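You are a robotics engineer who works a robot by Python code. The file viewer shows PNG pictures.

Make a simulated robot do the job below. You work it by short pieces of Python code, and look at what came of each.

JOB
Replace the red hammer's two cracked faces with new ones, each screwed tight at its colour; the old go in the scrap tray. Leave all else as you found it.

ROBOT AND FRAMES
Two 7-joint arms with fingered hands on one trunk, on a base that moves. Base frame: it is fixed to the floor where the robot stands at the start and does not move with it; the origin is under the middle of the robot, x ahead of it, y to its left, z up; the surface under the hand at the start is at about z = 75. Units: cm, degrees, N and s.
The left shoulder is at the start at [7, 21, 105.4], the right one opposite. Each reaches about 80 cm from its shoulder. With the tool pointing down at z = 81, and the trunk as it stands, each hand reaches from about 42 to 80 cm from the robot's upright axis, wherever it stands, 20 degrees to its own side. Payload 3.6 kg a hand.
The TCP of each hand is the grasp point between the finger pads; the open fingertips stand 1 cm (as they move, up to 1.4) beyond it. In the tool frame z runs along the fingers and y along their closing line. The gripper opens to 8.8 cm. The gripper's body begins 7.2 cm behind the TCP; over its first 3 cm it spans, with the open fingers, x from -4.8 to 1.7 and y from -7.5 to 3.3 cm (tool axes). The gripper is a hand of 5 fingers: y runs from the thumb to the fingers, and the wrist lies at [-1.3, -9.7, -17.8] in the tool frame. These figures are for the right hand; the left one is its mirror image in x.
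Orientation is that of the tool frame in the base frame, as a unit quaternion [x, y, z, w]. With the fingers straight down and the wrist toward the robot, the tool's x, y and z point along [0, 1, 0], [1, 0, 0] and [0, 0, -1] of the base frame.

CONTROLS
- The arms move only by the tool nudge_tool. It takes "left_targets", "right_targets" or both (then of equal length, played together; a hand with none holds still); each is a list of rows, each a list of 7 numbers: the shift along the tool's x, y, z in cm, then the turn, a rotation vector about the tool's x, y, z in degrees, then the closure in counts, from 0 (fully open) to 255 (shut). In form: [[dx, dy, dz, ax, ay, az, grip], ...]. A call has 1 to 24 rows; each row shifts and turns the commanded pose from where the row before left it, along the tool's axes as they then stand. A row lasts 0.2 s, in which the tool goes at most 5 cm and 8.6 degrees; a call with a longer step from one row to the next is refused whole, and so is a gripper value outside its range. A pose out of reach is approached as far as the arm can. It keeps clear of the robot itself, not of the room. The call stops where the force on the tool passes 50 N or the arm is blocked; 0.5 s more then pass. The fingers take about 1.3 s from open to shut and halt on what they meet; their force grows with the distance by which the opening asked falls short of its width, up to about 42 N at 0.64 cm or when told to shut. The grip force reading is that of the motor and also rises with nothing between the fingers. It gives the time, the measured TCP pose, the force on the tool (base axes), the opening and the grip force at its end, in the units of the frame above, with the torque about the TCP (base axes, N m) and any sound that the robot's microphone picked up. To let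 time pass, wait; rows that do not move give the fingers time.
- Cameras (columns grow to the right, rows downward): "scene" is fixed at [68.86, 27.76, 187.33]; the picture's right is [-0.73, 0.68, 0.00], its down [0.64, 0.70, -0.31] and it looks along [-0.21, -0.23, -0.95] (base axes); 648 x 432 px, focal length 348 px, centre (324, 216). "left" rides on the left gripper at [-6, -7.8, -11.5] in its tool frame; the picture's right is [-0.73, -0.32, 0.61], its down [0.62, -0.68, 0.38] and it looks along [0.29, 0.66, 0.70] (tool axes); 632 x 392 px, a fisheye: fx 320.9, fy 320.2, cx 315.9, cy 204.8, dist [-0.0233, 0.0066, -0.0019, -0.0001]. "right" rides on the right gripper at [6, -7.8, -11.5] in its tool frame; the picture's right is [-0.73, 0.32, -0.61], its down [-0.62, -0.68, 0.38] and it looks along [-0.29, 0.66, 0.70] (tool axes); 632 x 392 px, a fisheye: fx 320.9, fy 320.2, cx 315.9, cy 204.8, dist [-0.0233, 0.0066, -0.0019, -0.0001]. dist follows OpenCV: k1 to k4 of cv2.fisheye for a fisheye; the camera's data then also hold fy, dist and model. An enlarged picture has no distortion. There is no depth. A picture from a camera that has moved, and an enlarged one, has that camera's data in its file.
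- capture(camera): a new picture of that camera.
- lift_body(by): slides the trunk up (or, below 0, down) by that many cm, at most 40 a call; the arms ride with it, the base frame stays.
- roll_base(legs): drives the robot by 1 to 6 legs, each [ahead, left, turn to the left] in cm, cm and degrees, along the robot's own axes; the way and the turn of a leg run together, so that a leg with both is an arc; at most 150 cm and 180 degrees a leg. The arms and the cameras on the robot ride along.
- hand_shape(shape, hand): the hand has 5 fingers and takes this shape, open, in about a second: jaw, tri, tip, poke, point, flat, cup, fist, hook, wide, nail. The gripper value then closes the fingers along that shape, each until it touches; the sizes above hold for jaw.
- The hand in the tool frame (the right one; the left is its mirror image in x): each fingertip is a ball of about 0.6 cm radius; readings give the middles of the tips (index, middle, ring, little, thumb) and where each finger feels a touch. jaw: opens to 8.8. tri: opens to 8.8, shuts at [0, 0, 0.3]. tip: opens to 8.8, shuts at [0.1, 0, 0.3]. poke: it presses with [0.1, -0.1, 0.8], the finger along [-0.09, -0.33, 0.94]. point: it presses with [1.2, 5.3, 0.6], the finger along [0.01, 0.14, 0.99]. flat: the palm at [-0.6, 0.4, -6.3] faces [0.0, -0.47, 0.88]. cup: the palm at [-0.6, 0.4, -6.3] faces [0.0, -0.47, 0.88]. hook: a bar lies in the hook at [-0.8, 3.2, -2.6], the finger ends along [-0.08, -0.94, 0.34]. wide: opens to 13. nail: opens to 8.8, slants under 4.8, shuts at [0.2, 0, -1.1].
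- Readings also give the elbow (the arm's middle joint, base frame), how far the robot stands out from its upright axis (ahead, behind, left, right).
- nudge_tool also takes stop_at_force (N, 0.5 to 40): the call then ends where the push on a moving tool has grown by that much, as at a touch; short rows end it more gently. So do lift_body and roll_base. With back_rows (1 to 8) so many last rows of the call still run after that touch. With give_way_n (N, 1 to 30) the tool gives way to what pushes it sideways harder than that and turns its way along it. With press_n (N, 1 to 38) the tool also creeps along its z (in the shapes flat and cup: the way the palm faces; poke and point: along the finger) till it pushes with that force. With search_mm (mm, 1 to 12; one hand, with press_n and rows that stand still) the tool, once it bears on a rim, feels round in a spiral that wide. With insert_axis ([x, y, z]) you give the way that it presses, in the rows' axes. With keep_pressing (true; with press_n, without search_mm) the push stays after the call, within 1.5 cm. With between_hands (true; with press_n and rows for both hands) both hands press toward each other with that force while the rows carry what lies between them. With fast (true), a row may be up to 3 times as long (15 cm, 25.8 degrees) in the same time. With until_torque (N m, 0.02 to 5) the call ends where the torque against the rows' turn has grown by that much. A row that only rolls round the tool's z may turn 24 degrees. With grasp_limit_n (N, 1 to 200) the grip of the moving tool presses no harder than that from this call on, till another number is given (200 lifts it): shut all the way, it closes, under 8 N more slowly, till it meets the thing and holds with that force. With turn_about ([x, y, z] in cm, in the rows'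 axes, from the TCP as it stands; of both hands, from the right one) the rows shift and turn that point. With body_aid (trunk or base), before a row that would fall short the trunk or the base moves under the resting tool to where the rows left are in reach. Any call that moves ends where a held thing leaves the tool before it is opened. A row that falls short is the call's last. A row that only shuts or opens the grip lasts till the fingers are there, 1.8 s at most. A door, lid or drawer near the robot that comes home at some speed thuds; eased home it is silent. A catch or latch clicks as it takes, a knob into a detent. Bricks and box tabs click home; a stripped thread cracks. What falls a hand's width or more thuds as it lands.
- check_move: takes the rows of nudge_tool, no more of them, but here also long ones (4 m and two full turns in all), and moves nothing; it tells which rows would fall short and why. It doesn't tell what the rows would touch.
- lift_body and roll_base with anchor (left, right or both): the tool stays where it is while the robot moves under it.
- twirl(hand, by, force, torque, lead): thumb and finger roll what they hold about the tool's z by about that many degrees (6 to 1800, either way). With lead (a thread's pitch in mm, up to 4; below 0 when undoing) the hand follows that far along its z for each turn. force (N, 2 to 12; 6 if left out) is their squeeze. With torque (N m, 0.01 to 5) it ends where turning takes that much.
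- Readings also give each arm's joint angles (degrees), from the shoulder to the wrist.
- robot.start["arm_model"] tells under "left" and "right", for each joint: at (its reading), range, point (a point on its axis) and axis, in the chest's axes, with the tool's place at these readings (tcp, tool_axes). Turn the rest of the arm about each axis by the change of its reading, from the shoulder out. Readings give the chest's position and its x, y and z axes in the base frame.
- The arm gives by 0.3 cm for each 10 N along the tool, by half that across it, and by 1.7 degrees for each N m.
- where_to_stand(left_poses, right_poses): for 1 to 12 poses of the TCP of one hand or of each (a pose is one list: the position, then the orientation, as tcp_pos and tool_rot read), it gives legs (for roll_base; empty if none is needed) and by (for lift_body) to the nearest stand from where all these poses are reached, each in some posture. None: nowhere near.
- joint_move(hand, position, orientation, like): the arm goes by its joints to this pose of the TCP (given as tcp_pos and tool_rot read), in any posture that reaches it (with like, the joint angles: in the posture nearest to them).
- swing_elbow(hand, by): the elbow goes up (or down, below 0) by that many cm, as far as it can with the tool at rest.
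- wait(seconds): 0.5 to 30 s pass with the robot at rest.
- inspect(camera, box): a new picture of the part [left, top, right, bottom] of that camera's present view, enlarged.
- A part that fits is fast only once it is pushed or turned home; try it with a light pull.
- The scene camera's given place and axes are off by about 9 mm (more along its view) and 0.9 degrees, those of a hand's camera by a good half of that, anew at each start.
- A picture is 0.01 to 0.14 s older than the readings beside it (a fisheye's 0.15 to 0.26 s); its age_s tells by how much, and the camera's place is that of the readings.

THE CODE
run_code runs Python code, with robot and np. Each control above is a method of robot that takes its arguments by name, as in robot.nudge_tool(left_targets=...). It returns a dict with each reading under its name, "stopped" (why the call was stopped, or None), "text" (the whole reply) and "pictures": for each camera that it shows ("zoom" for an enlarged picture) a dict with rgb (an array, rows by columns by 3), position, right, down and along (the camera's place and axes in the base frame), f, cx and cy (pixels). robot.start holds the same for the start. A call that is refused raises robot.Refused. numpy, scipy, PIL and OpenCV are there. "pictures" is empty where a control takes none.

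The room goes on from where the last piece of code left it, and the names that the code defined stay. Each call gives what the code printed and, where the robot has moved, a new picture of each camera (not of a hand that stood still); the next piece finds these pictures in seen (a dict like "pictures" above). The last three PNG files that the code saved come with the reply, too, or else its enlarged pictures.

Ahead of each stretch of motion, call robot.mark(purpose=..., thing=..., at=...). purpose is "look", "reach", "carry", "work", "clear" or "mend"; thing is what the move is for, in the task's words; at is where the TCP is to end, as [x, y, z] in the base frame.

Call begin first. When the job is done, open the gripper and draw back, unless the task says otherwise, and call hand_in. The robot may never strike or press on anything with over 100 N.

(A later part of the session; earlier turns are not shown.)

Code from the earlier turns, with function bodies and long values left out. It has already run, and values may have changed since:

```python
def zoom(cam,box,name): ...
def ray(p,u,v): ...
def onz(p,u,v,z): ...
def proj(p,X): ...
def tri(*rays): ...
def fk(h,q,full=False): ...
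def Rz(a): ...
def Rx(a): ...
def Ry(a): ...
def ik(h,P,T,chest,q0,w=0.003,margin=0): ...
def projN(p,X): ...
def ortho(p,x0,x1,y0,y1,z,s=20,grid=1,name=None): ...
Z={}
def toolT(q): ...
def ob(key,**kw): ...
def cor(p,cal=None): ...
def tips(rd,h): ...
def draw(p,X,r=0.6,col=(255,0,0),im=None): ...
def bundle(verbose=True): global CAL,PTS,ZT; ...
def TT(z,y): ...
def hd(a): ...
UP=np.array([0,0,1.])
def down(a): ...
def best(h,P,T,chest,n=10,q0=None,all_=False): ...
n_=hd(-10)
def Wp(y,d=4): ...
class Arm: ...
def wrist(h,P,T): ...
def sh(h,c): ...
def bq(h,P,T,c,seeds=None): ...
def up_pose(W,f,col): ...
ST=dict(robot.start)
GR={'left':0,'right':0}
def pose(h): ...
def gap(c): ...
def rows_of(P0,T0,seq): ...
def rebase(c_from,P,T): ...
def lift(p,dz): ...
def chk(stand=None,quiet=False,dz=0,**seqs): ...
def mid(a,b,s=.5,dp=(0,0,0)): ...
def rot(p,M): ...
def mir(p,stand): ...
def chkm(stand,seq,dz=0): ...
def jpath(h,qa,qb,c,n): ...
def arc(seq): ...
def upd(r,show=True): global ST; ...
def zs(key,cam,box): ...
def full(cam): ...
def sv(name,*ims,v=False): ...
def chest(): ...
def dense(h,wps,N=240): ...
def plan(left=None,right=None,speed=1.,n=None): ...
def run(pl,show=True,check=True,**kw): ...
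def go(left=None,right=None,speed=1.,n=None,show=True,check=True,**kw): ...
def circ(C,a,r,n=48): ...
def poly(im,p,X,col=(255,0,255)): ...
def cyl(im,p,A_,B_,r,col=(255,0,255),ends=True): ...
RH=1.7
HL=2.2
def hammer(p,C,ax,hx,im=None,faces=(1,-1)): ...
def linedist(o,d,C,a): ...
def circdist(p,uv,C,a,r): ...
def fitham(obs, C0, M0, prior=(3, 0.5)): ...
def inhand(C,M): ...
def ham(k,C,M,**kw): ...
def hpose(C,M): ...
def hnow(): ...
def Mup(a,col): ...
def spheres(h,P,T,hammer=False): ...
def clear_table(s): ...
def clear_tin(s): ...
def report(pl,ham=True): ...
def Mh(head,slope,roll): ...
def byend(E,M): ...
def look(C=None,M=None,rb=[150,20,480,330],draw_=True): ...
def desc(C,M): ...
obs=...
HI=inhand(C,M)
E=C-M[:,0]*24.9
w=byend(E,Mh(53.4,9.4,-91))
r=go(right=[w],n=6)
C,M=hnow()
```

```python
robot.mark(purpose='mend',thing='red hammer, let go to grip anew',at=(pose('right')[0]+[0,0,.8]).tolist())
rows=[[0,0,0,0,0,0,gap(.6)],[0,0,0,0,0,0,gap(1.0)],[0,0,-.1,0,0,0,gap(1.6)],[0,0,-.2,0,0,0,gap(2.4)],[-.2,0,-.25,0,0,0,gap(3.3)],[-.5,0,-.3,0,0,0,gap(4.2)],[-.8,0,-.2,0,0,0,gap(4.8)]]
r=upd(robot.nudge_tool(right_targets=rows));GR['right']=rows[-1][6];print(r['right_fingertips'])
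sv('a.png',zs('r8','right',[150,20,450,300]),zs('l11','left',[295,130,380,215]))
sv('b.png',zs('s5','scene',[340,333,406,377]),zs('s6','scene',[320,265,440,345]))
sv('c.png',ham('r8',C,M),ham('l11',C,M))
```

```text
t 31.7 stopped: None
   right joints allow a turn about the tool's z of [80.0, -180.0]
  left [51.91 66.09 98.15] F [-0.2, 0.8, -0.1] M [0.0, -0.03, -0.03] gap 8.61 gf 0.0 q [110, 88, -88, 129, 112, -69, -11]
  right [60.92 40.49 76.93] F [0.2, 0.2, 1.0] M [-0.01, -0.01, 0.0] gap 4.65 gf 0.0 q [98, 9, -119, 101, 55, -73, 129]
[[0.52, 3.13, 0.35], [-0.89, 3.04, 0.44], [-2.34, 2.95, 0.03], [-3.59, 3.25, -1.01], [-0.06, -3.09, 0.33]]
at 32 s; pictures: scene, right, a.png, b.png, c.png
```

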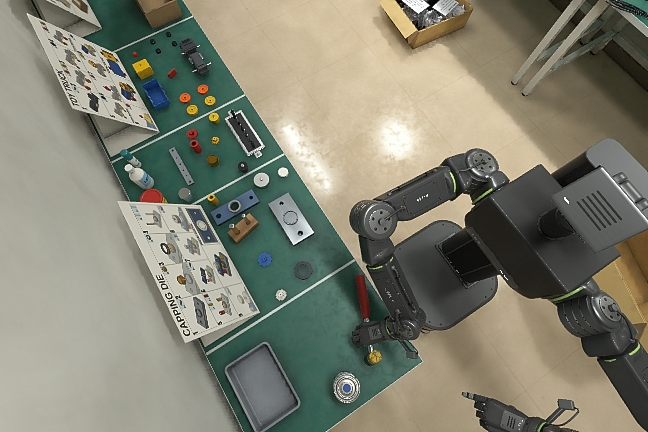

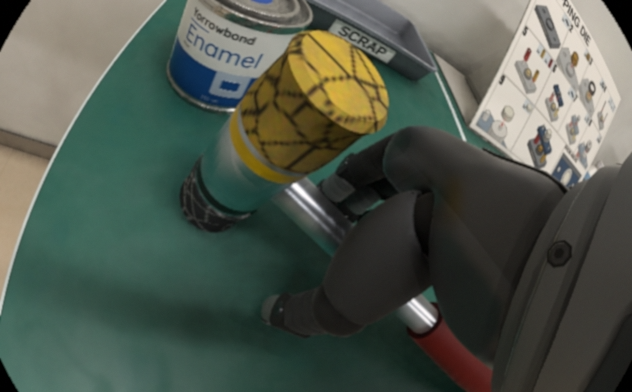

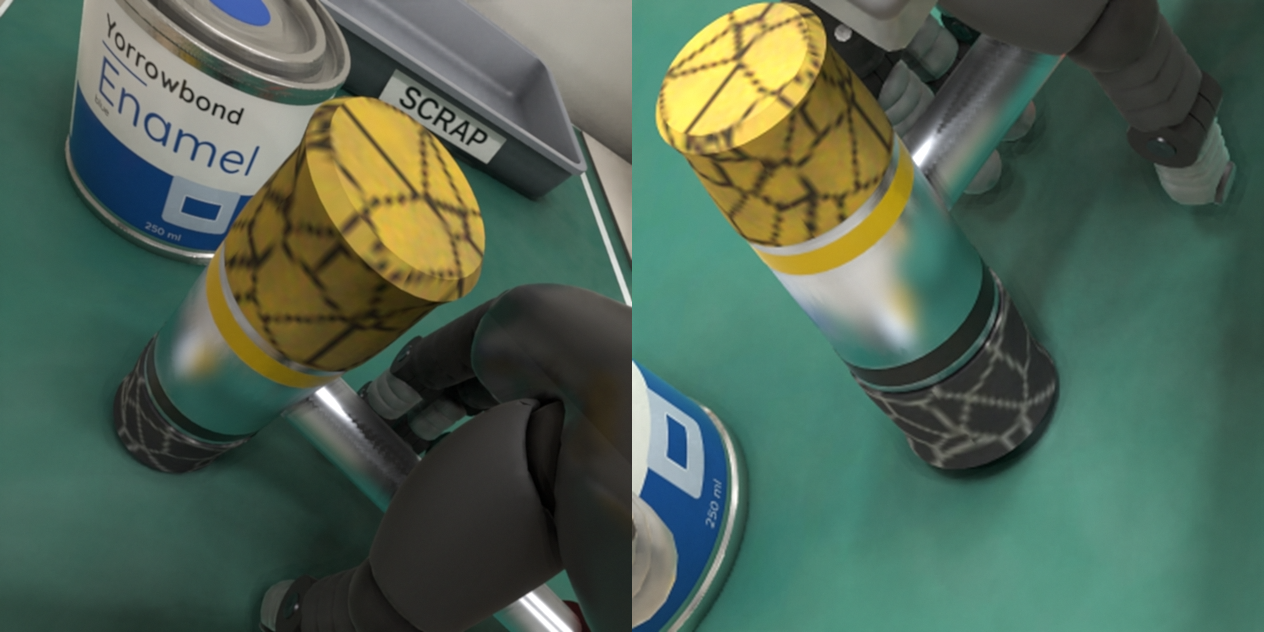

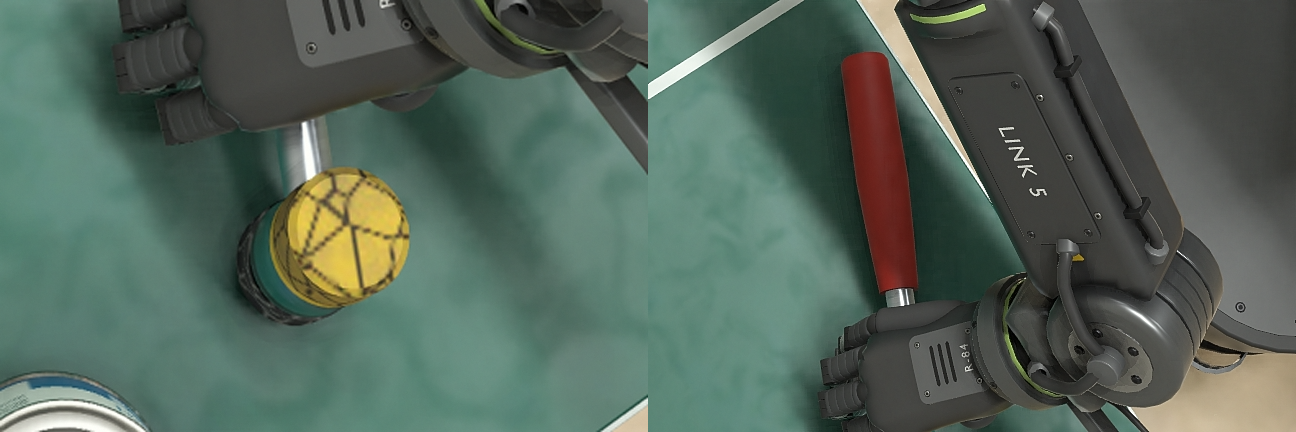

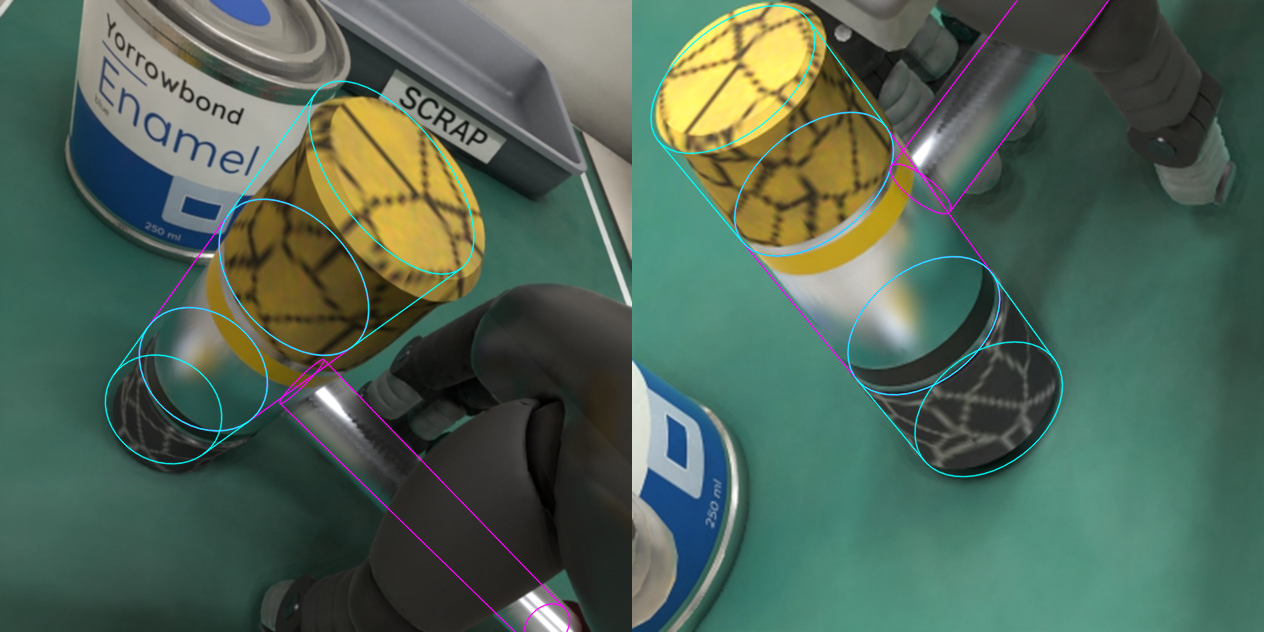

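```python
obs=[('r8','head',[(197,283),(175,310),(158,334),(290,405),(258,430)]),
('r8',('circ',-HL,RH),[(224,240),(225,285),(258,335),(320,369)]),('r8','shaft',[(292,420),(360,495),(352,388),(415,452)]),
('l11',('circ',HL,RH),[(228,384),(285,392),(340,362),(366,310)]),('l11',('circ',-HL,RH),[(128,246),(180,238),(235,205),(262,160)]),
('l11','head',[(150,287),(205,350),(305,195),(345,250)]),('l11','shaft',[(290,130),(345,48),(335,185),(425,65)]),
('s5',('pt',(0,-5.1,0)),[(348,235)]),('s6',('pt',(-11.4,0,0)),[(250,289)]),('s6',('pt',(-24.9,0,0)),[(215,56)])]
C,M=fitham(obs,C,M,prior=(3,.5));desc(C,M);print('lowest rim',circ(C+M[:,1]*5.1,M[:,1],1.7)[:,2].min())
HS=(C.copy(),M.copy())
sv('a.png',ham('r8',C,M),ham('l11',C,M))
def Ugrip(C,M,d=18.5,up=.5):
    hx=M[:,0];z=-UP+hx*(UP@hx);z/=np.linalg.norm(z);T=np.stack([hx,np.cross(z,hx),z],1)
    return C-hx*d-z*up,T
def Ltop(C,M,yaw,s,sg=-1):
    a=sg*M[:,1];return C+a*s,TT(-a,hd(yaw))
U=Ugrip(C,M);print(U[0],U[1][:,2],pose('right')[0])
pl=plan(right=[(U[0]+M[:,0]*6+[0,0,-.2],U[1],gap(4.8)),(U[0],U[1],gap(4.4))],left=[(*Ltop(C,M,-70,13),gap(7)),(*Ltop(C,M,-72,8.5),gap(6))],speed=.7)
report(pl,False)
print(chk(left=[p[:2] for p in pl['left']]+[Ltop(C,M,-72,4.1),Ltop(C,M,-20,4.1),Ltop(C,M,-120,4.1)],right=[p[:2] for p in pl['right']]+[U]*3))
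```

```text
fit rms 0.087 max 0.28
C [63.99 43.82 80.22] heading 52.9 slope 9.1 roll -92.8 end [49.17 24.2  76.28]
lowest rim 74.91211144840962
[52.94 29.18 77.78] [ 0.1   0.13 -0.99] [60.92 40.49 76.93]
rows 12
table [1.2 1.6 1.9 2.2 2.4 2.5 2.5 2.5 2.4 2.2 1.9 1.8]
tin   [ 7.8  8.9 10.1 11.3 12.5 13.7 15.  16.2 14.8 12.4  9.6  8.3]
hands [14.4 12.5 10.8  9.4  8.3  7.4  7.1  7.4  8.4  9.7  9.8  9.7]
every row is in reach
every row is in reach
at 32 s; pictures: scene, a.png
```

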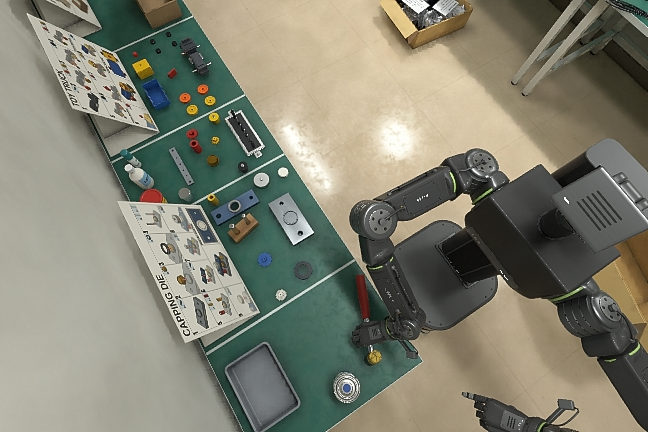

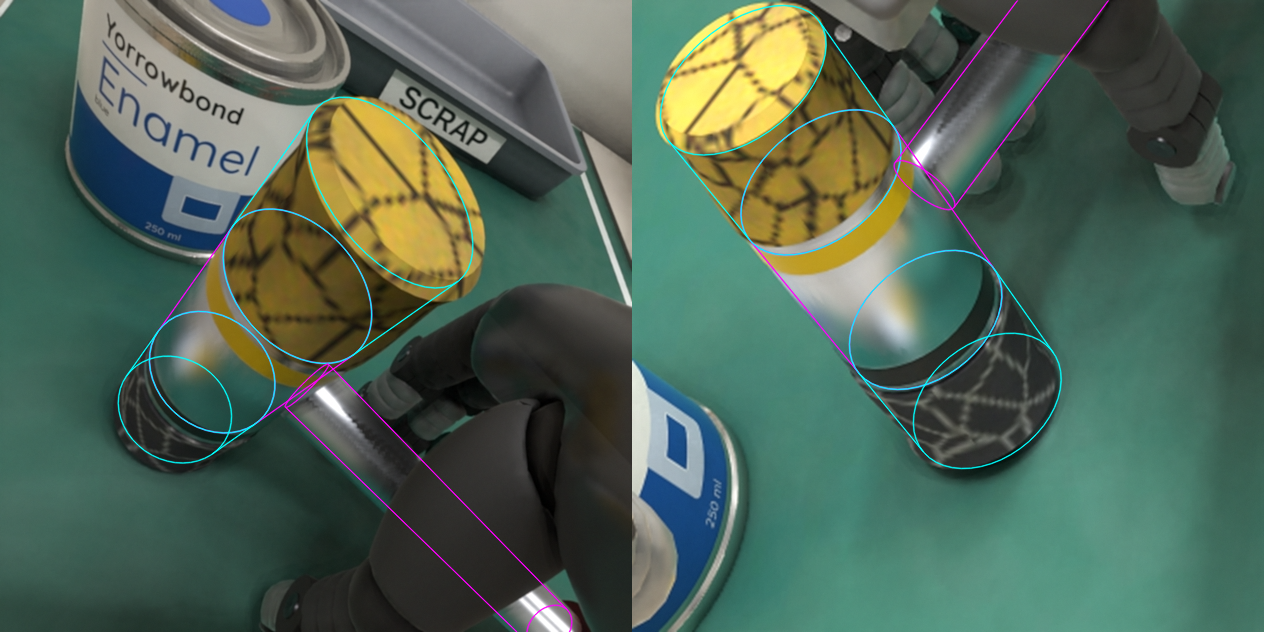

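```python
robot.mark(purpose='reach',thing='hammer grip and cracked yellow face',at=U[0].tolist())
r=run(pl);print(r['right_fingertips'],r['left_fingertips'])
sv('a.png',zs('r8','right',[60,60,400,392]),zs('l11','left',[230,130,460,360]))
sv('c.png',draw(cor(Z['r8']),tips(ST,'right'),im=cyl(ham('r8',C,M),cor(Z['r8']),C-M[:,0]*16,C-M[:,0]*21,1.36)),ham('l11',C,M))
```

```text
t 34.6 stopped: None
   left joints allow a turn about the tool's z of [80.0, -140.0]
   right joints allow a turn about the tool's z of [50.0, -80.0]
  left [63.02 42.88 88.58] F [0.0, -0.8, -1.4] M [-0.01, 0.01, -0.01] gap 5.94 gf 0.0 q [98, 38, -98, 106, 82, -53, 8]
  right [53.18 29.09 77.89] F [-0.4, 0.0, -0.2] M [0.01, -0.01, 0.02] gap 4.35 gf 0.2 q [108, 28, -132, 128, 46, -74, 143]
[[0.52, 2.78, 0.26], [-0.81, 2.78, 0.45], [-2.26, 2.87, -0.02], [-3.58, 3.06, -1.04], [-0.05, -2.76, 0.35]] [[0.03, 3.59, 0.4], [0.77, -0.23, -3.89], [2.03, -0.52, -4.64], [3.1, -0.72, -5.25], [-0.08, -3.56, 0.27]]
at 35 s; pictures: scene, right, left, a.png, c.png
```

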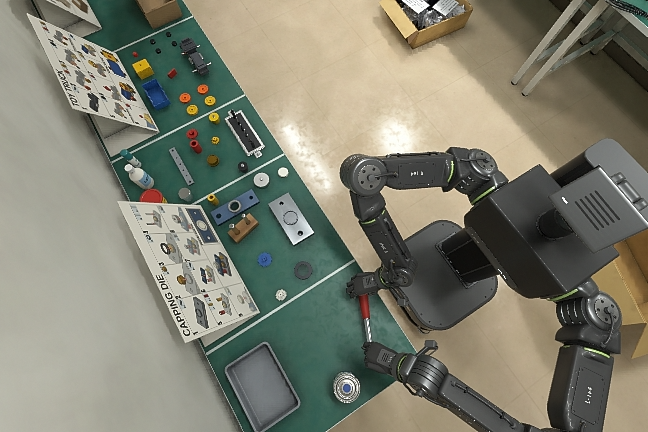

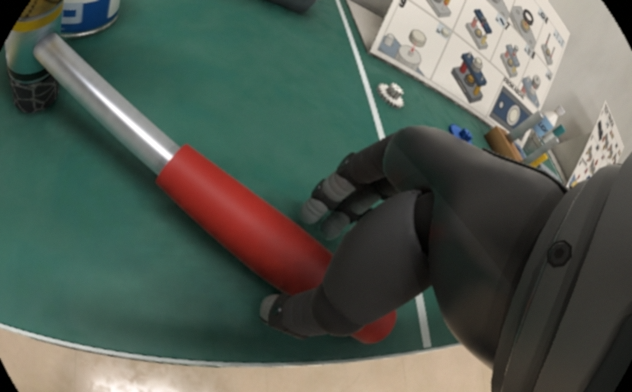

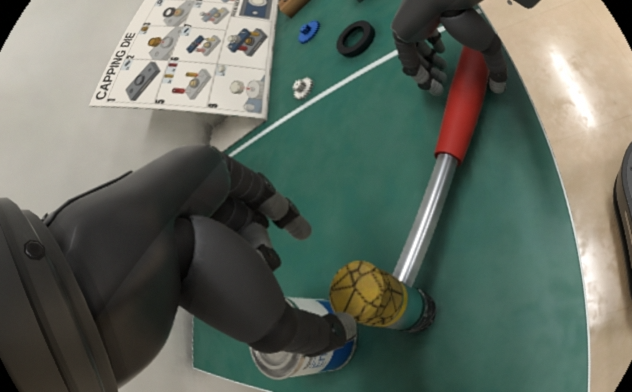

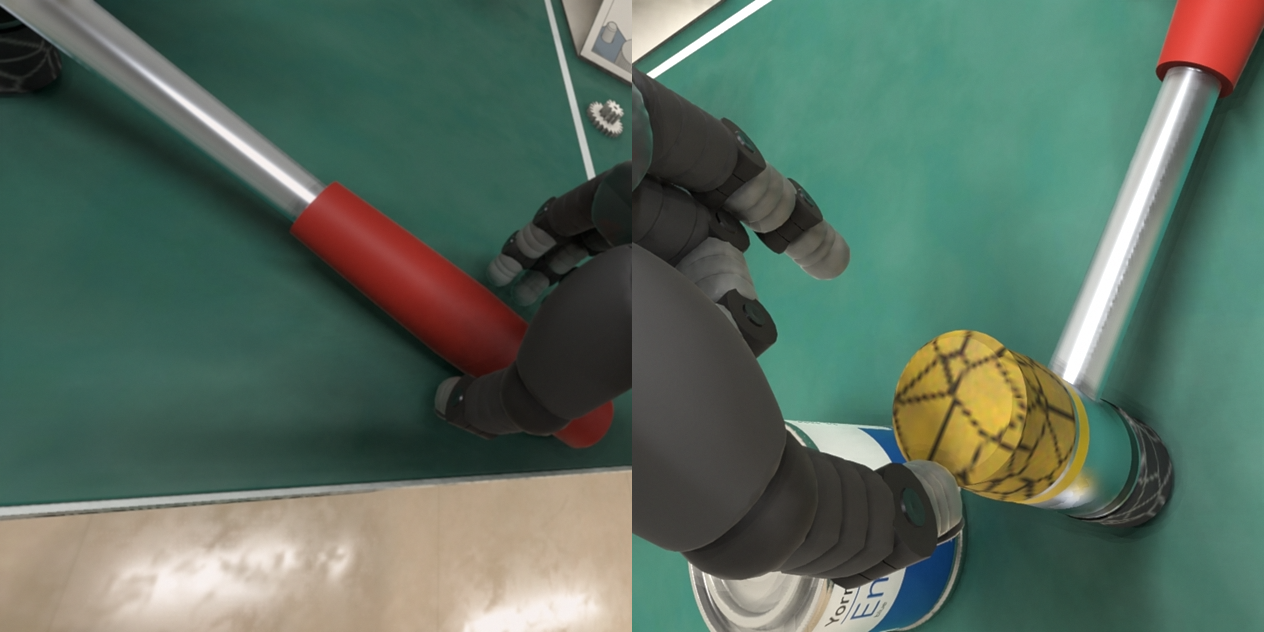

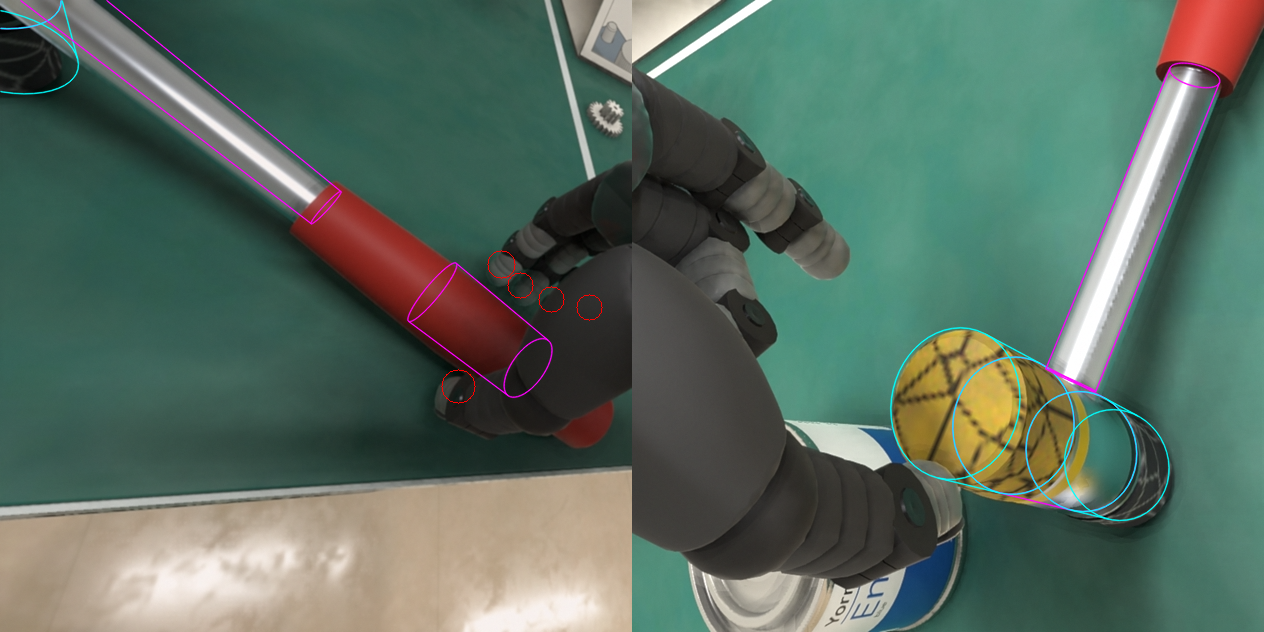

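```python
P,T=pose('right');Ur=(P+T@[0,-.42,.1],T)
Lg=Ltop(C,M,-72,4.1)
robot.mark(purpose='reach',thing='hammer grip and cracked yellow face',at=Lg[0].tolist())
pl=plan(left=[(*Lg,gap(5.2))],n=6)
pl['right']=[(*Ur,gap(g)) for g in(4.0,3.5,3.1,2.8,2.5,2.25)]
r=run(pl);print(r['right_fingertips'],r['left_fingertips'])
sv('a.png',zs('r8','right',[0,0,400,392]),zs('l11','left',[230,130,460,360]))
sv('c.png',ham('r8',C,M),draw(cor(Z['l11']),tips(ST,'left'),im=ham('l11',C,M)))
```

```text
t 36.5 stopped: None
   right_touch [[0.46, 1.65, 0.45], [-0.95, 1.62, 0.35], [-2.26, 1.53, 0.25], None, [0.09, -0.86, 0.28]]
   left joints allow a turn about the tool's z of [90.0, -140.0]
   right joints allow a turn about the tool's z of [50.0, -90.0]
  left [63.23 43.4  84.16] F [0.4, -0.3, -0.4] M [0.01, -0.02, 0.0] gap 5.48 gf 0.0 q [93, 38, -99, 105, 77, -49, 7]
  right [52.67 29.34 77.99] F [0.0, -0.9, 6.2] M [-0.06, -0.04, 0.02] gap 2.26 gf 8.0 q [108, 27, -131, 128, 46, -74, 143]
[[0.39, 1.8, 0.3], [-0.87, 1.98, 0.31], [-2.33, 1.87, 0.03], [-3.48, 1.63, -1.04], [0.12, -1.22, 0.1]] [[-0.07, 3.22, 0.42], [0.68, -0.28, -4.04], [2.03, -0.52, -4.64], [3.1, -0.73, -5.21], [0.0, -3.33, 0.29]]
at 36 s; pictures: scene, right, left, a.png, c.png
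```

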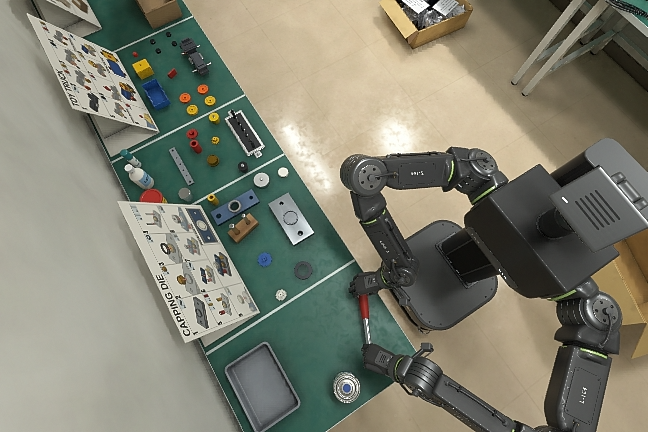

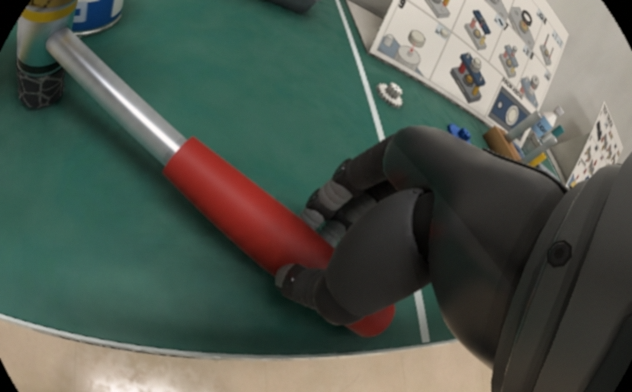

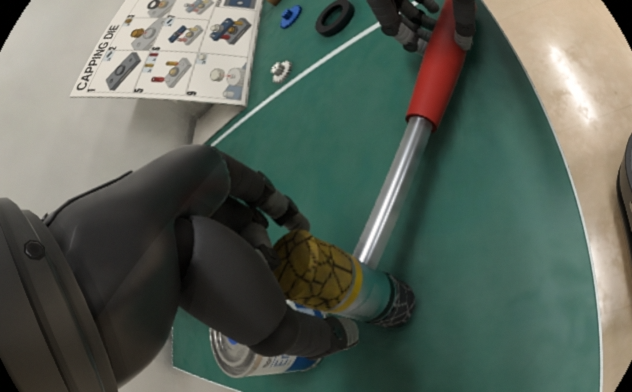

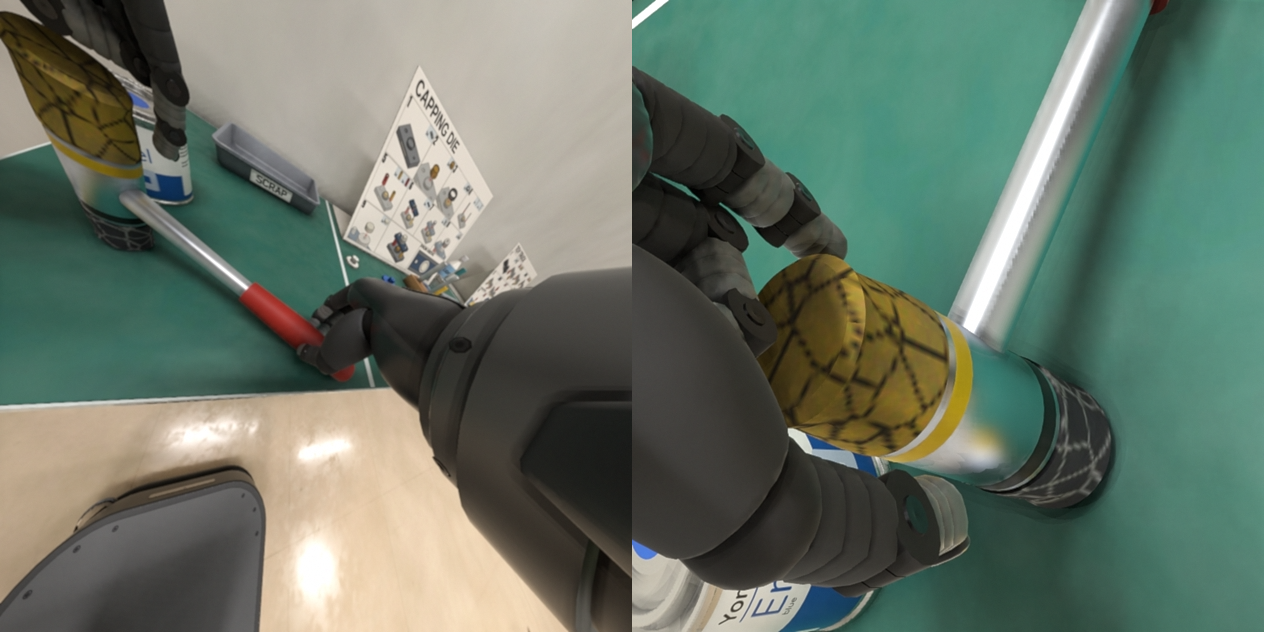

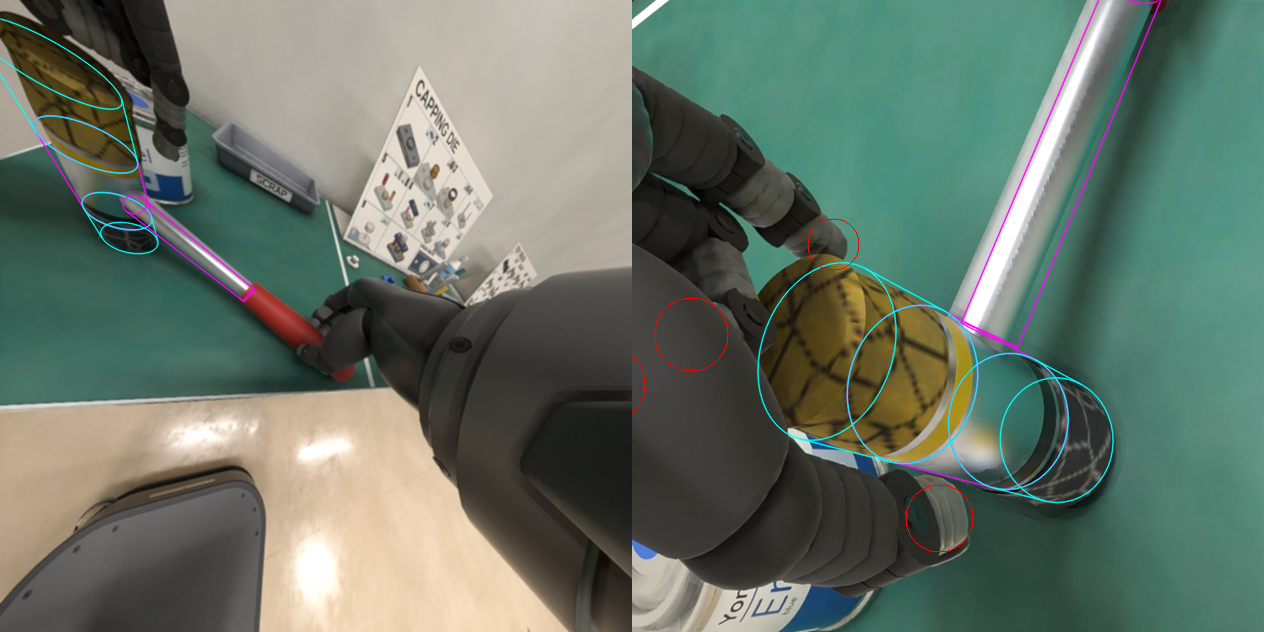

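```python
sv('b.png',zs('r9','right',[10,0,130,120]),zs('l12','left',[265,200,425,360]))
```

```text
at 36 s; pictures: b.png
```

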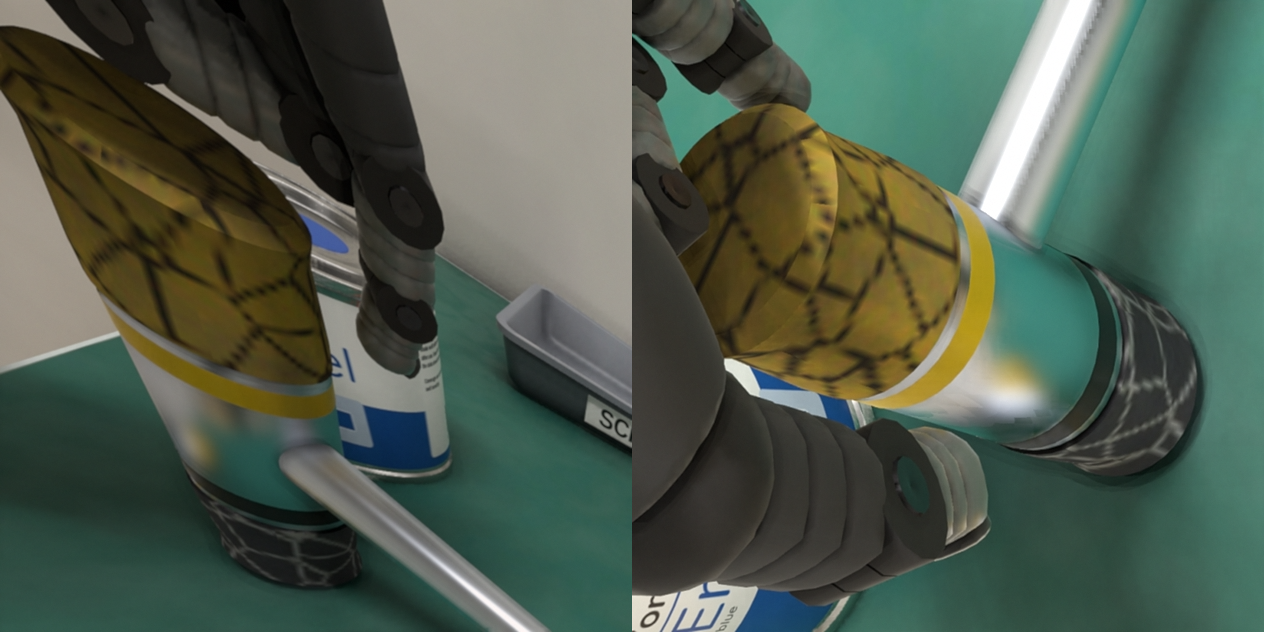

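```python
obs=[('r9','head',[(125,345),(155,405),(180,455),(336,420)]),('r9',('circ',-HL,RH),[(108,298),(165,345),(240,378),(320,383)]),('r9',('circ',HL,RH),[(195,490),(250,520),(320,530)]),
('l12','head',[(375,231),(430,254),(290,420),(350,441)]),('l12',('circ',-HL,RH),[(318,198),(328,270),(300,350),(245,398)]),('l12',('circ',HL,RH),[(465,275),(490,340),(470,405),(410,450)]),
('l11','shaft',[(322,305),(440,28),(378,335),(497,42)]),('r8',('pt',(-11.4,0,0)),[(247,292)])]
C,M=fitham(obs,C,M,prior=(1,.2));desc(C,M)
P,T=pose('left');print('face centre in left tool',T.T@(C-M[:,1]*3.8-P),'axis',T.T@M[:,1])
sv('a.png',ham('r9',C,M),ham('l12',C,M))
```

```text
fit rms 0.055 max 0.15
C [64.22 43.76 80.42] heading 52.6 slope 8.5 roll -87.3 end [49.26 24.19 76.75]
face centre in left tool [0.69 0.43 0.08] axis [-0.06 -0.08  1.  ]
at 36 s; pictures: a.png
```

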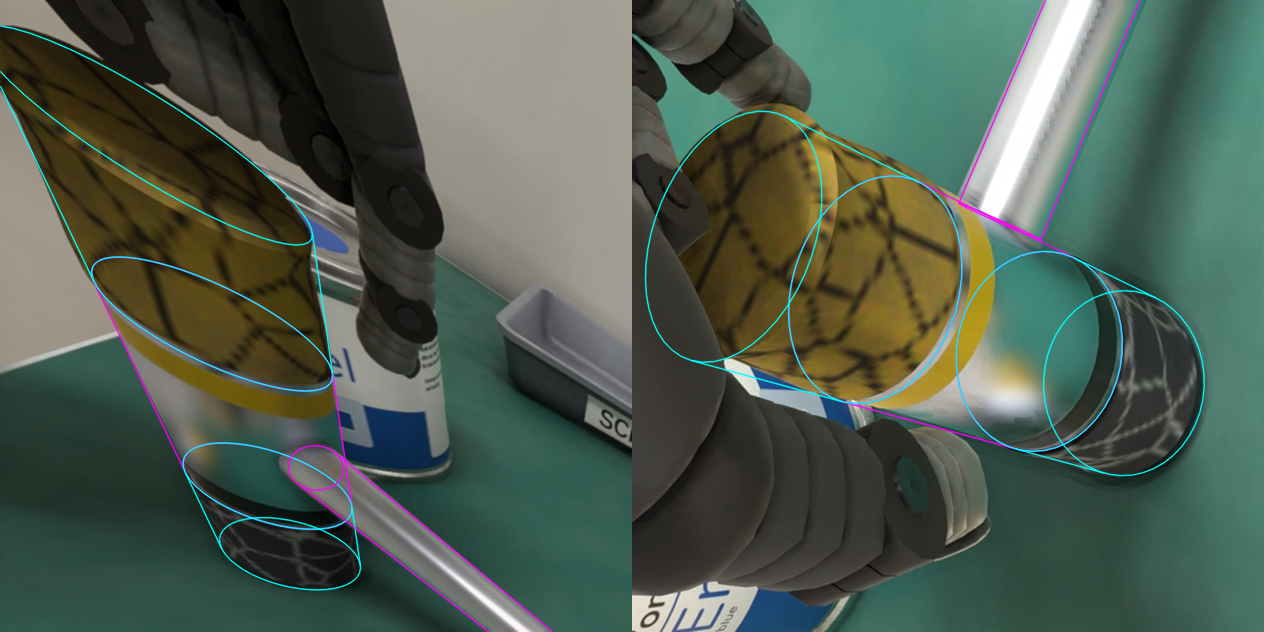

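```python
Lg=Ltop(C,M,-75,4.15)
robot.mark(purpose='reach',thing='cracked yellow face',at=Lg[0].tolist())
m_=mid(pose('left'),Lg,.6)
pl={'left':[(*m_,gap(5.0)),(*Lg,gap(4.4)),(*Lg,gap(3.8)),(*Lg,gap(3.2)),(*Lg,gap(2.6)),(*Lg,gap(2.6))]}
r=run(pl);print(r['left_fingertips'])
sv('a.png',zs('r9','right',[10,0,130,120]),zs('l12','left',[265,200,425,360]))
sv('b.png',ham('r9',C,M),ham('l12',C,M))
```

```text
t 39.1 stopped: None
   left_mean force [1.26, 2.74, 0.19]
   left_touch [[-0.03, 1.62, 0.25], None, None, None, [0.05, -1.69, 0.27]]
   right_mean force [0.28, -2.8, 6.12]
   right_touch [[0.46, 1.55, 0.45], [-0.98, 1.44, 0.54], [-2.33, 1.34, 0.25], None, [-0.01, -1.1, 0.31]]
   left joints allow a turn about the tool's z of [60.0, -130.0]
  left [64.18 43.23 84.65] F [0.6, 1.4, 0.6] M [0.03, -0.02, 0.01] gap 2.46 gf 10.4 q [95, 34, -100, 97, 89, -52, -2]
  right [52.68 29.34 77.98] F [1.3, -1.8, 6.0] M [-0.04, 0.0, 0.0] gap 2.31 gf 4.6 q [108, 27, -132, 128, 46, -74, 144]
[[0.05, 1.87, 0.31], [0.71, -0.36, -4.74], [2.09, -0.53, -5.35], [3.01, -0.58, -5.83], [0.17, -2.2, 0.18]]
at 39 s; pictures: scene, left, a.png, b.png
```

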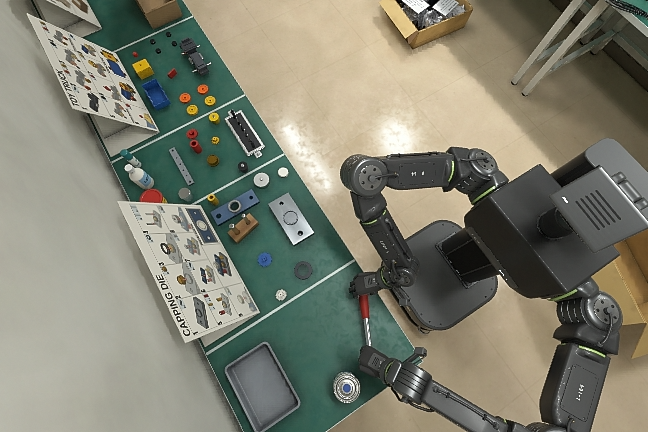

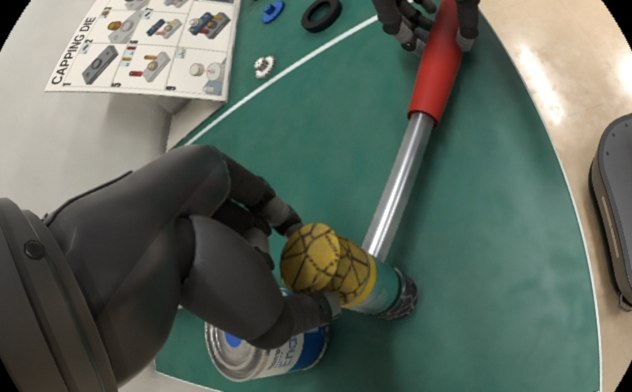

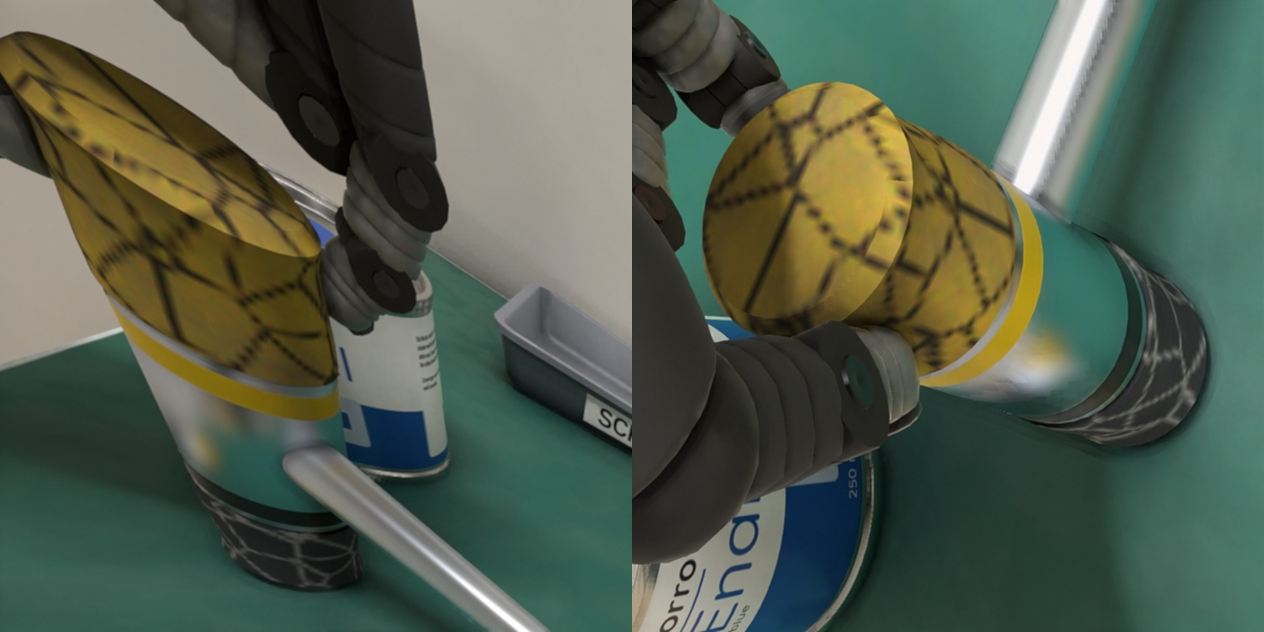

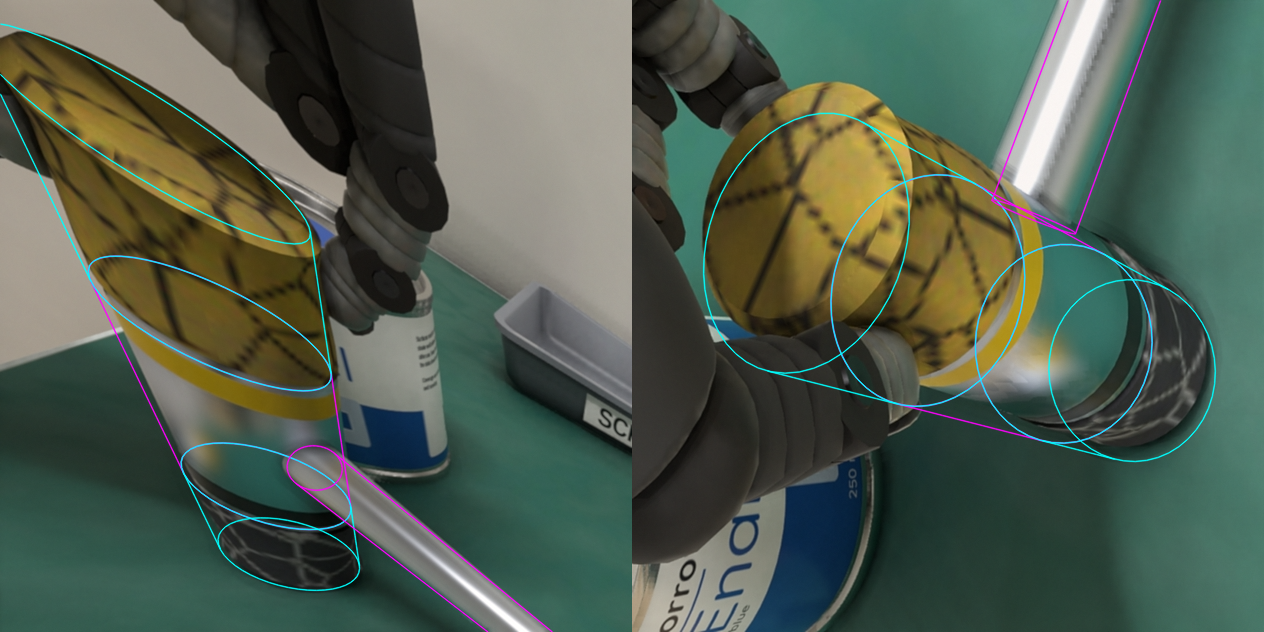

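```python
def tz(h='left'):
    P,T=pose(h);return round(float(np.array(ST[h+'_ft_torque'])@T[:,2]),3),(T.T@np.array(ST.get(h+'_force'))).round(1)
def yaw(h='left'):
    T=pose(h)[1];return round(float(np.degrees(np.arctan2(T[1,1],T[0,1]))),1)
robot.mark(purpose='work',thing='cracked yellow face, unscrew',at=pose('left')[0].tolist())
r=upd(robot.nudge_tool(left_targets=[[0,-.1,0,0,0,0,255]]*1+[[0,0,0,0,0,0,255]],grasp_limit_n=25));GR['left']=255
print(r['left_fingertips'],tz(),yaw())
for i in range(3):
    r=upd(robot.nudge_tool(left_targets=[[0,0,0,0,0,-2.5,255]]*2),False)
    print(r['stopped'],tz(),yaw(),r.get('left_touch'),r['left_finger_force'],r['right_force'],r.get('sound'))
sv('a.png',zs('r9','right',[10,0,130,120]),zs('l12','left',[265,200,425,360]))
```

```text
t 40.2 stopped: None
   left_touch [[-0.09, 1.64, 0.34], None, None, None, [-0.03, -1.66, 0.24]]
   right_touch [[0.45, 1.51, 0.51], [-0.92, 1.52, 0.51], [-2.23, 1.32, 0.24], None, [-0.11, -1.05, 0.37]]
   left joints allow a turn about the tool's z of [70.0, -130.0]
  left [64.11 43.19 84.6 ] F [0.5, 0.6, 0.6] M [-0.06, -0.06, 0.05] gap 2.39 gf 24.9 q [95, 35, -100, 97, 89, -52, -2]
  right [52.69 29.34 77.96] F [0.5, -1.8, 5.3] M [-0.03, -0.03, -0.06] gap 2.36 gf 6.7 q [108, 27, -132, 128, 46, -74, 144]
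[[-0.07, 1.81, 0.26], [0.71, -0.21, -4.87], [2.05, -0.41, -5.56], [3.03, -0.45, -5.92], [-0.05, -2.1, 0.21]] (-0.061, array([ 0.7, -0.5, -0.5])) -74.1
None (0.038, array([-0.8,  1.1, -1.4])) -69.2 [[-0.14, 1.56, 0.31], None, None, None, [0.23, -1.72, 0.25]] 25.4 [0.5, -1.4, 5.6] None
None (0.207, array([-0.7,  0.3, -1. ])) -64.4 [[-0.04, 1.53, 0.3], None, None, None, [0.28, -1.69, 0.14]] 25.3 [0.7, -2.1, 5.0] None
None (0.192, array([ 3. , -2. , -0.9])) -59.2 [[-0.14, 1.38, 0.35], None, None, None, [0.2, -1.76, 0.16]] 24.7 [-0.4, -2.5, 5.6] None
at 43 s; pictures: scene, left, a.png
```

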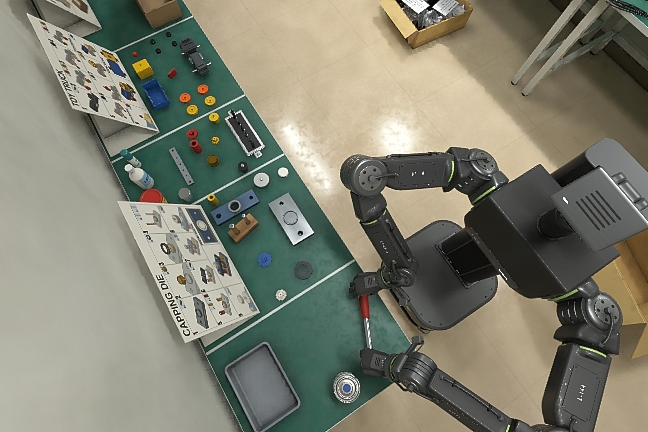

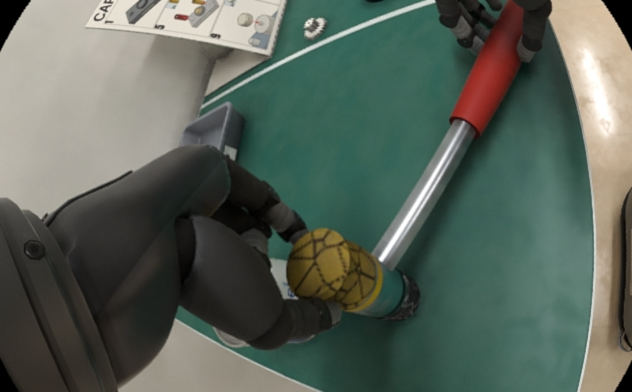

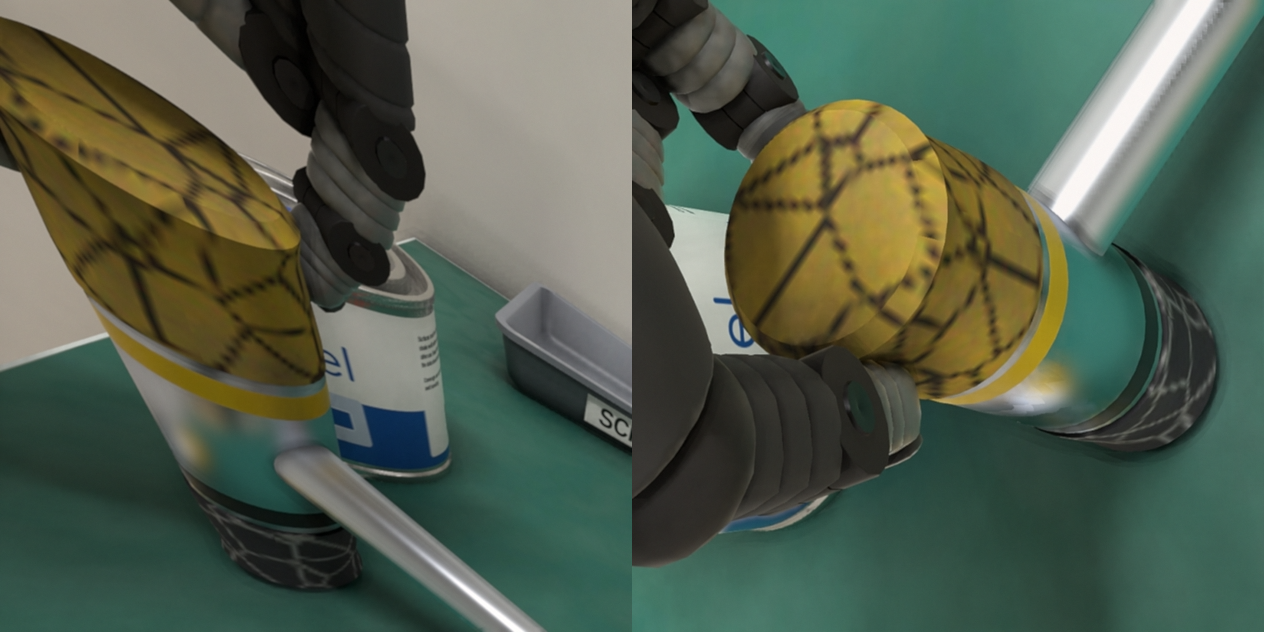

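```python
print(ST['left_fingertips'][0],ST['left_fingertips'][4])
for i in range(2):
    r=upd(robot.nudge_tool(left_targets=[[0,0,0,0,0,-3,255]]*2+[[0,0,0,0,0,0,255]]*2,grasp_limit_n=200),False)
    print(r['stopped'],tz(),yaw(),r.get('left_touch'),r['left_fingertips'][0],r['left_fingertips'][4],r['left_finger_force'],r['left_finger_gap'],r.get('left_mean force'),r.get('right_mean force'),r.get('sound'))
    if abs(r['left_fingertips'][0][0]+r['left_fingertips'][4][0])>1:break
sv('a.png',zs('r9','right',[10,0,130,120]),zs('l12','left',[265,200,425,360]))
```

```text
[-0.13, 1.66, 0.28] [0.27, -2.02, 0.18]
stopped in row 4 (left hand): the held thing left the tool; the commanded pose is now the measured one (0.001, array([-0. , -0.6, -1. ])) -53.2 None [-0.13, 0.62, 0.36] [-0.33, -0.77, 0.22] 0.1 0.82 [1.49, 3.02, -0.07] [-0.34, -1.77, -0.03] None
None (0.021, array([-1. ,  0.8,  0. ])) -47.3 None [-0.6, -2.12, -1.04] [0.02, 1.77, -1.01] 42.1 0.0 [0.09, 0.04, 0.08] [-0.15, -0.24, -3.22] None
at 46 s; pictures: scene, right, left, a.png
```

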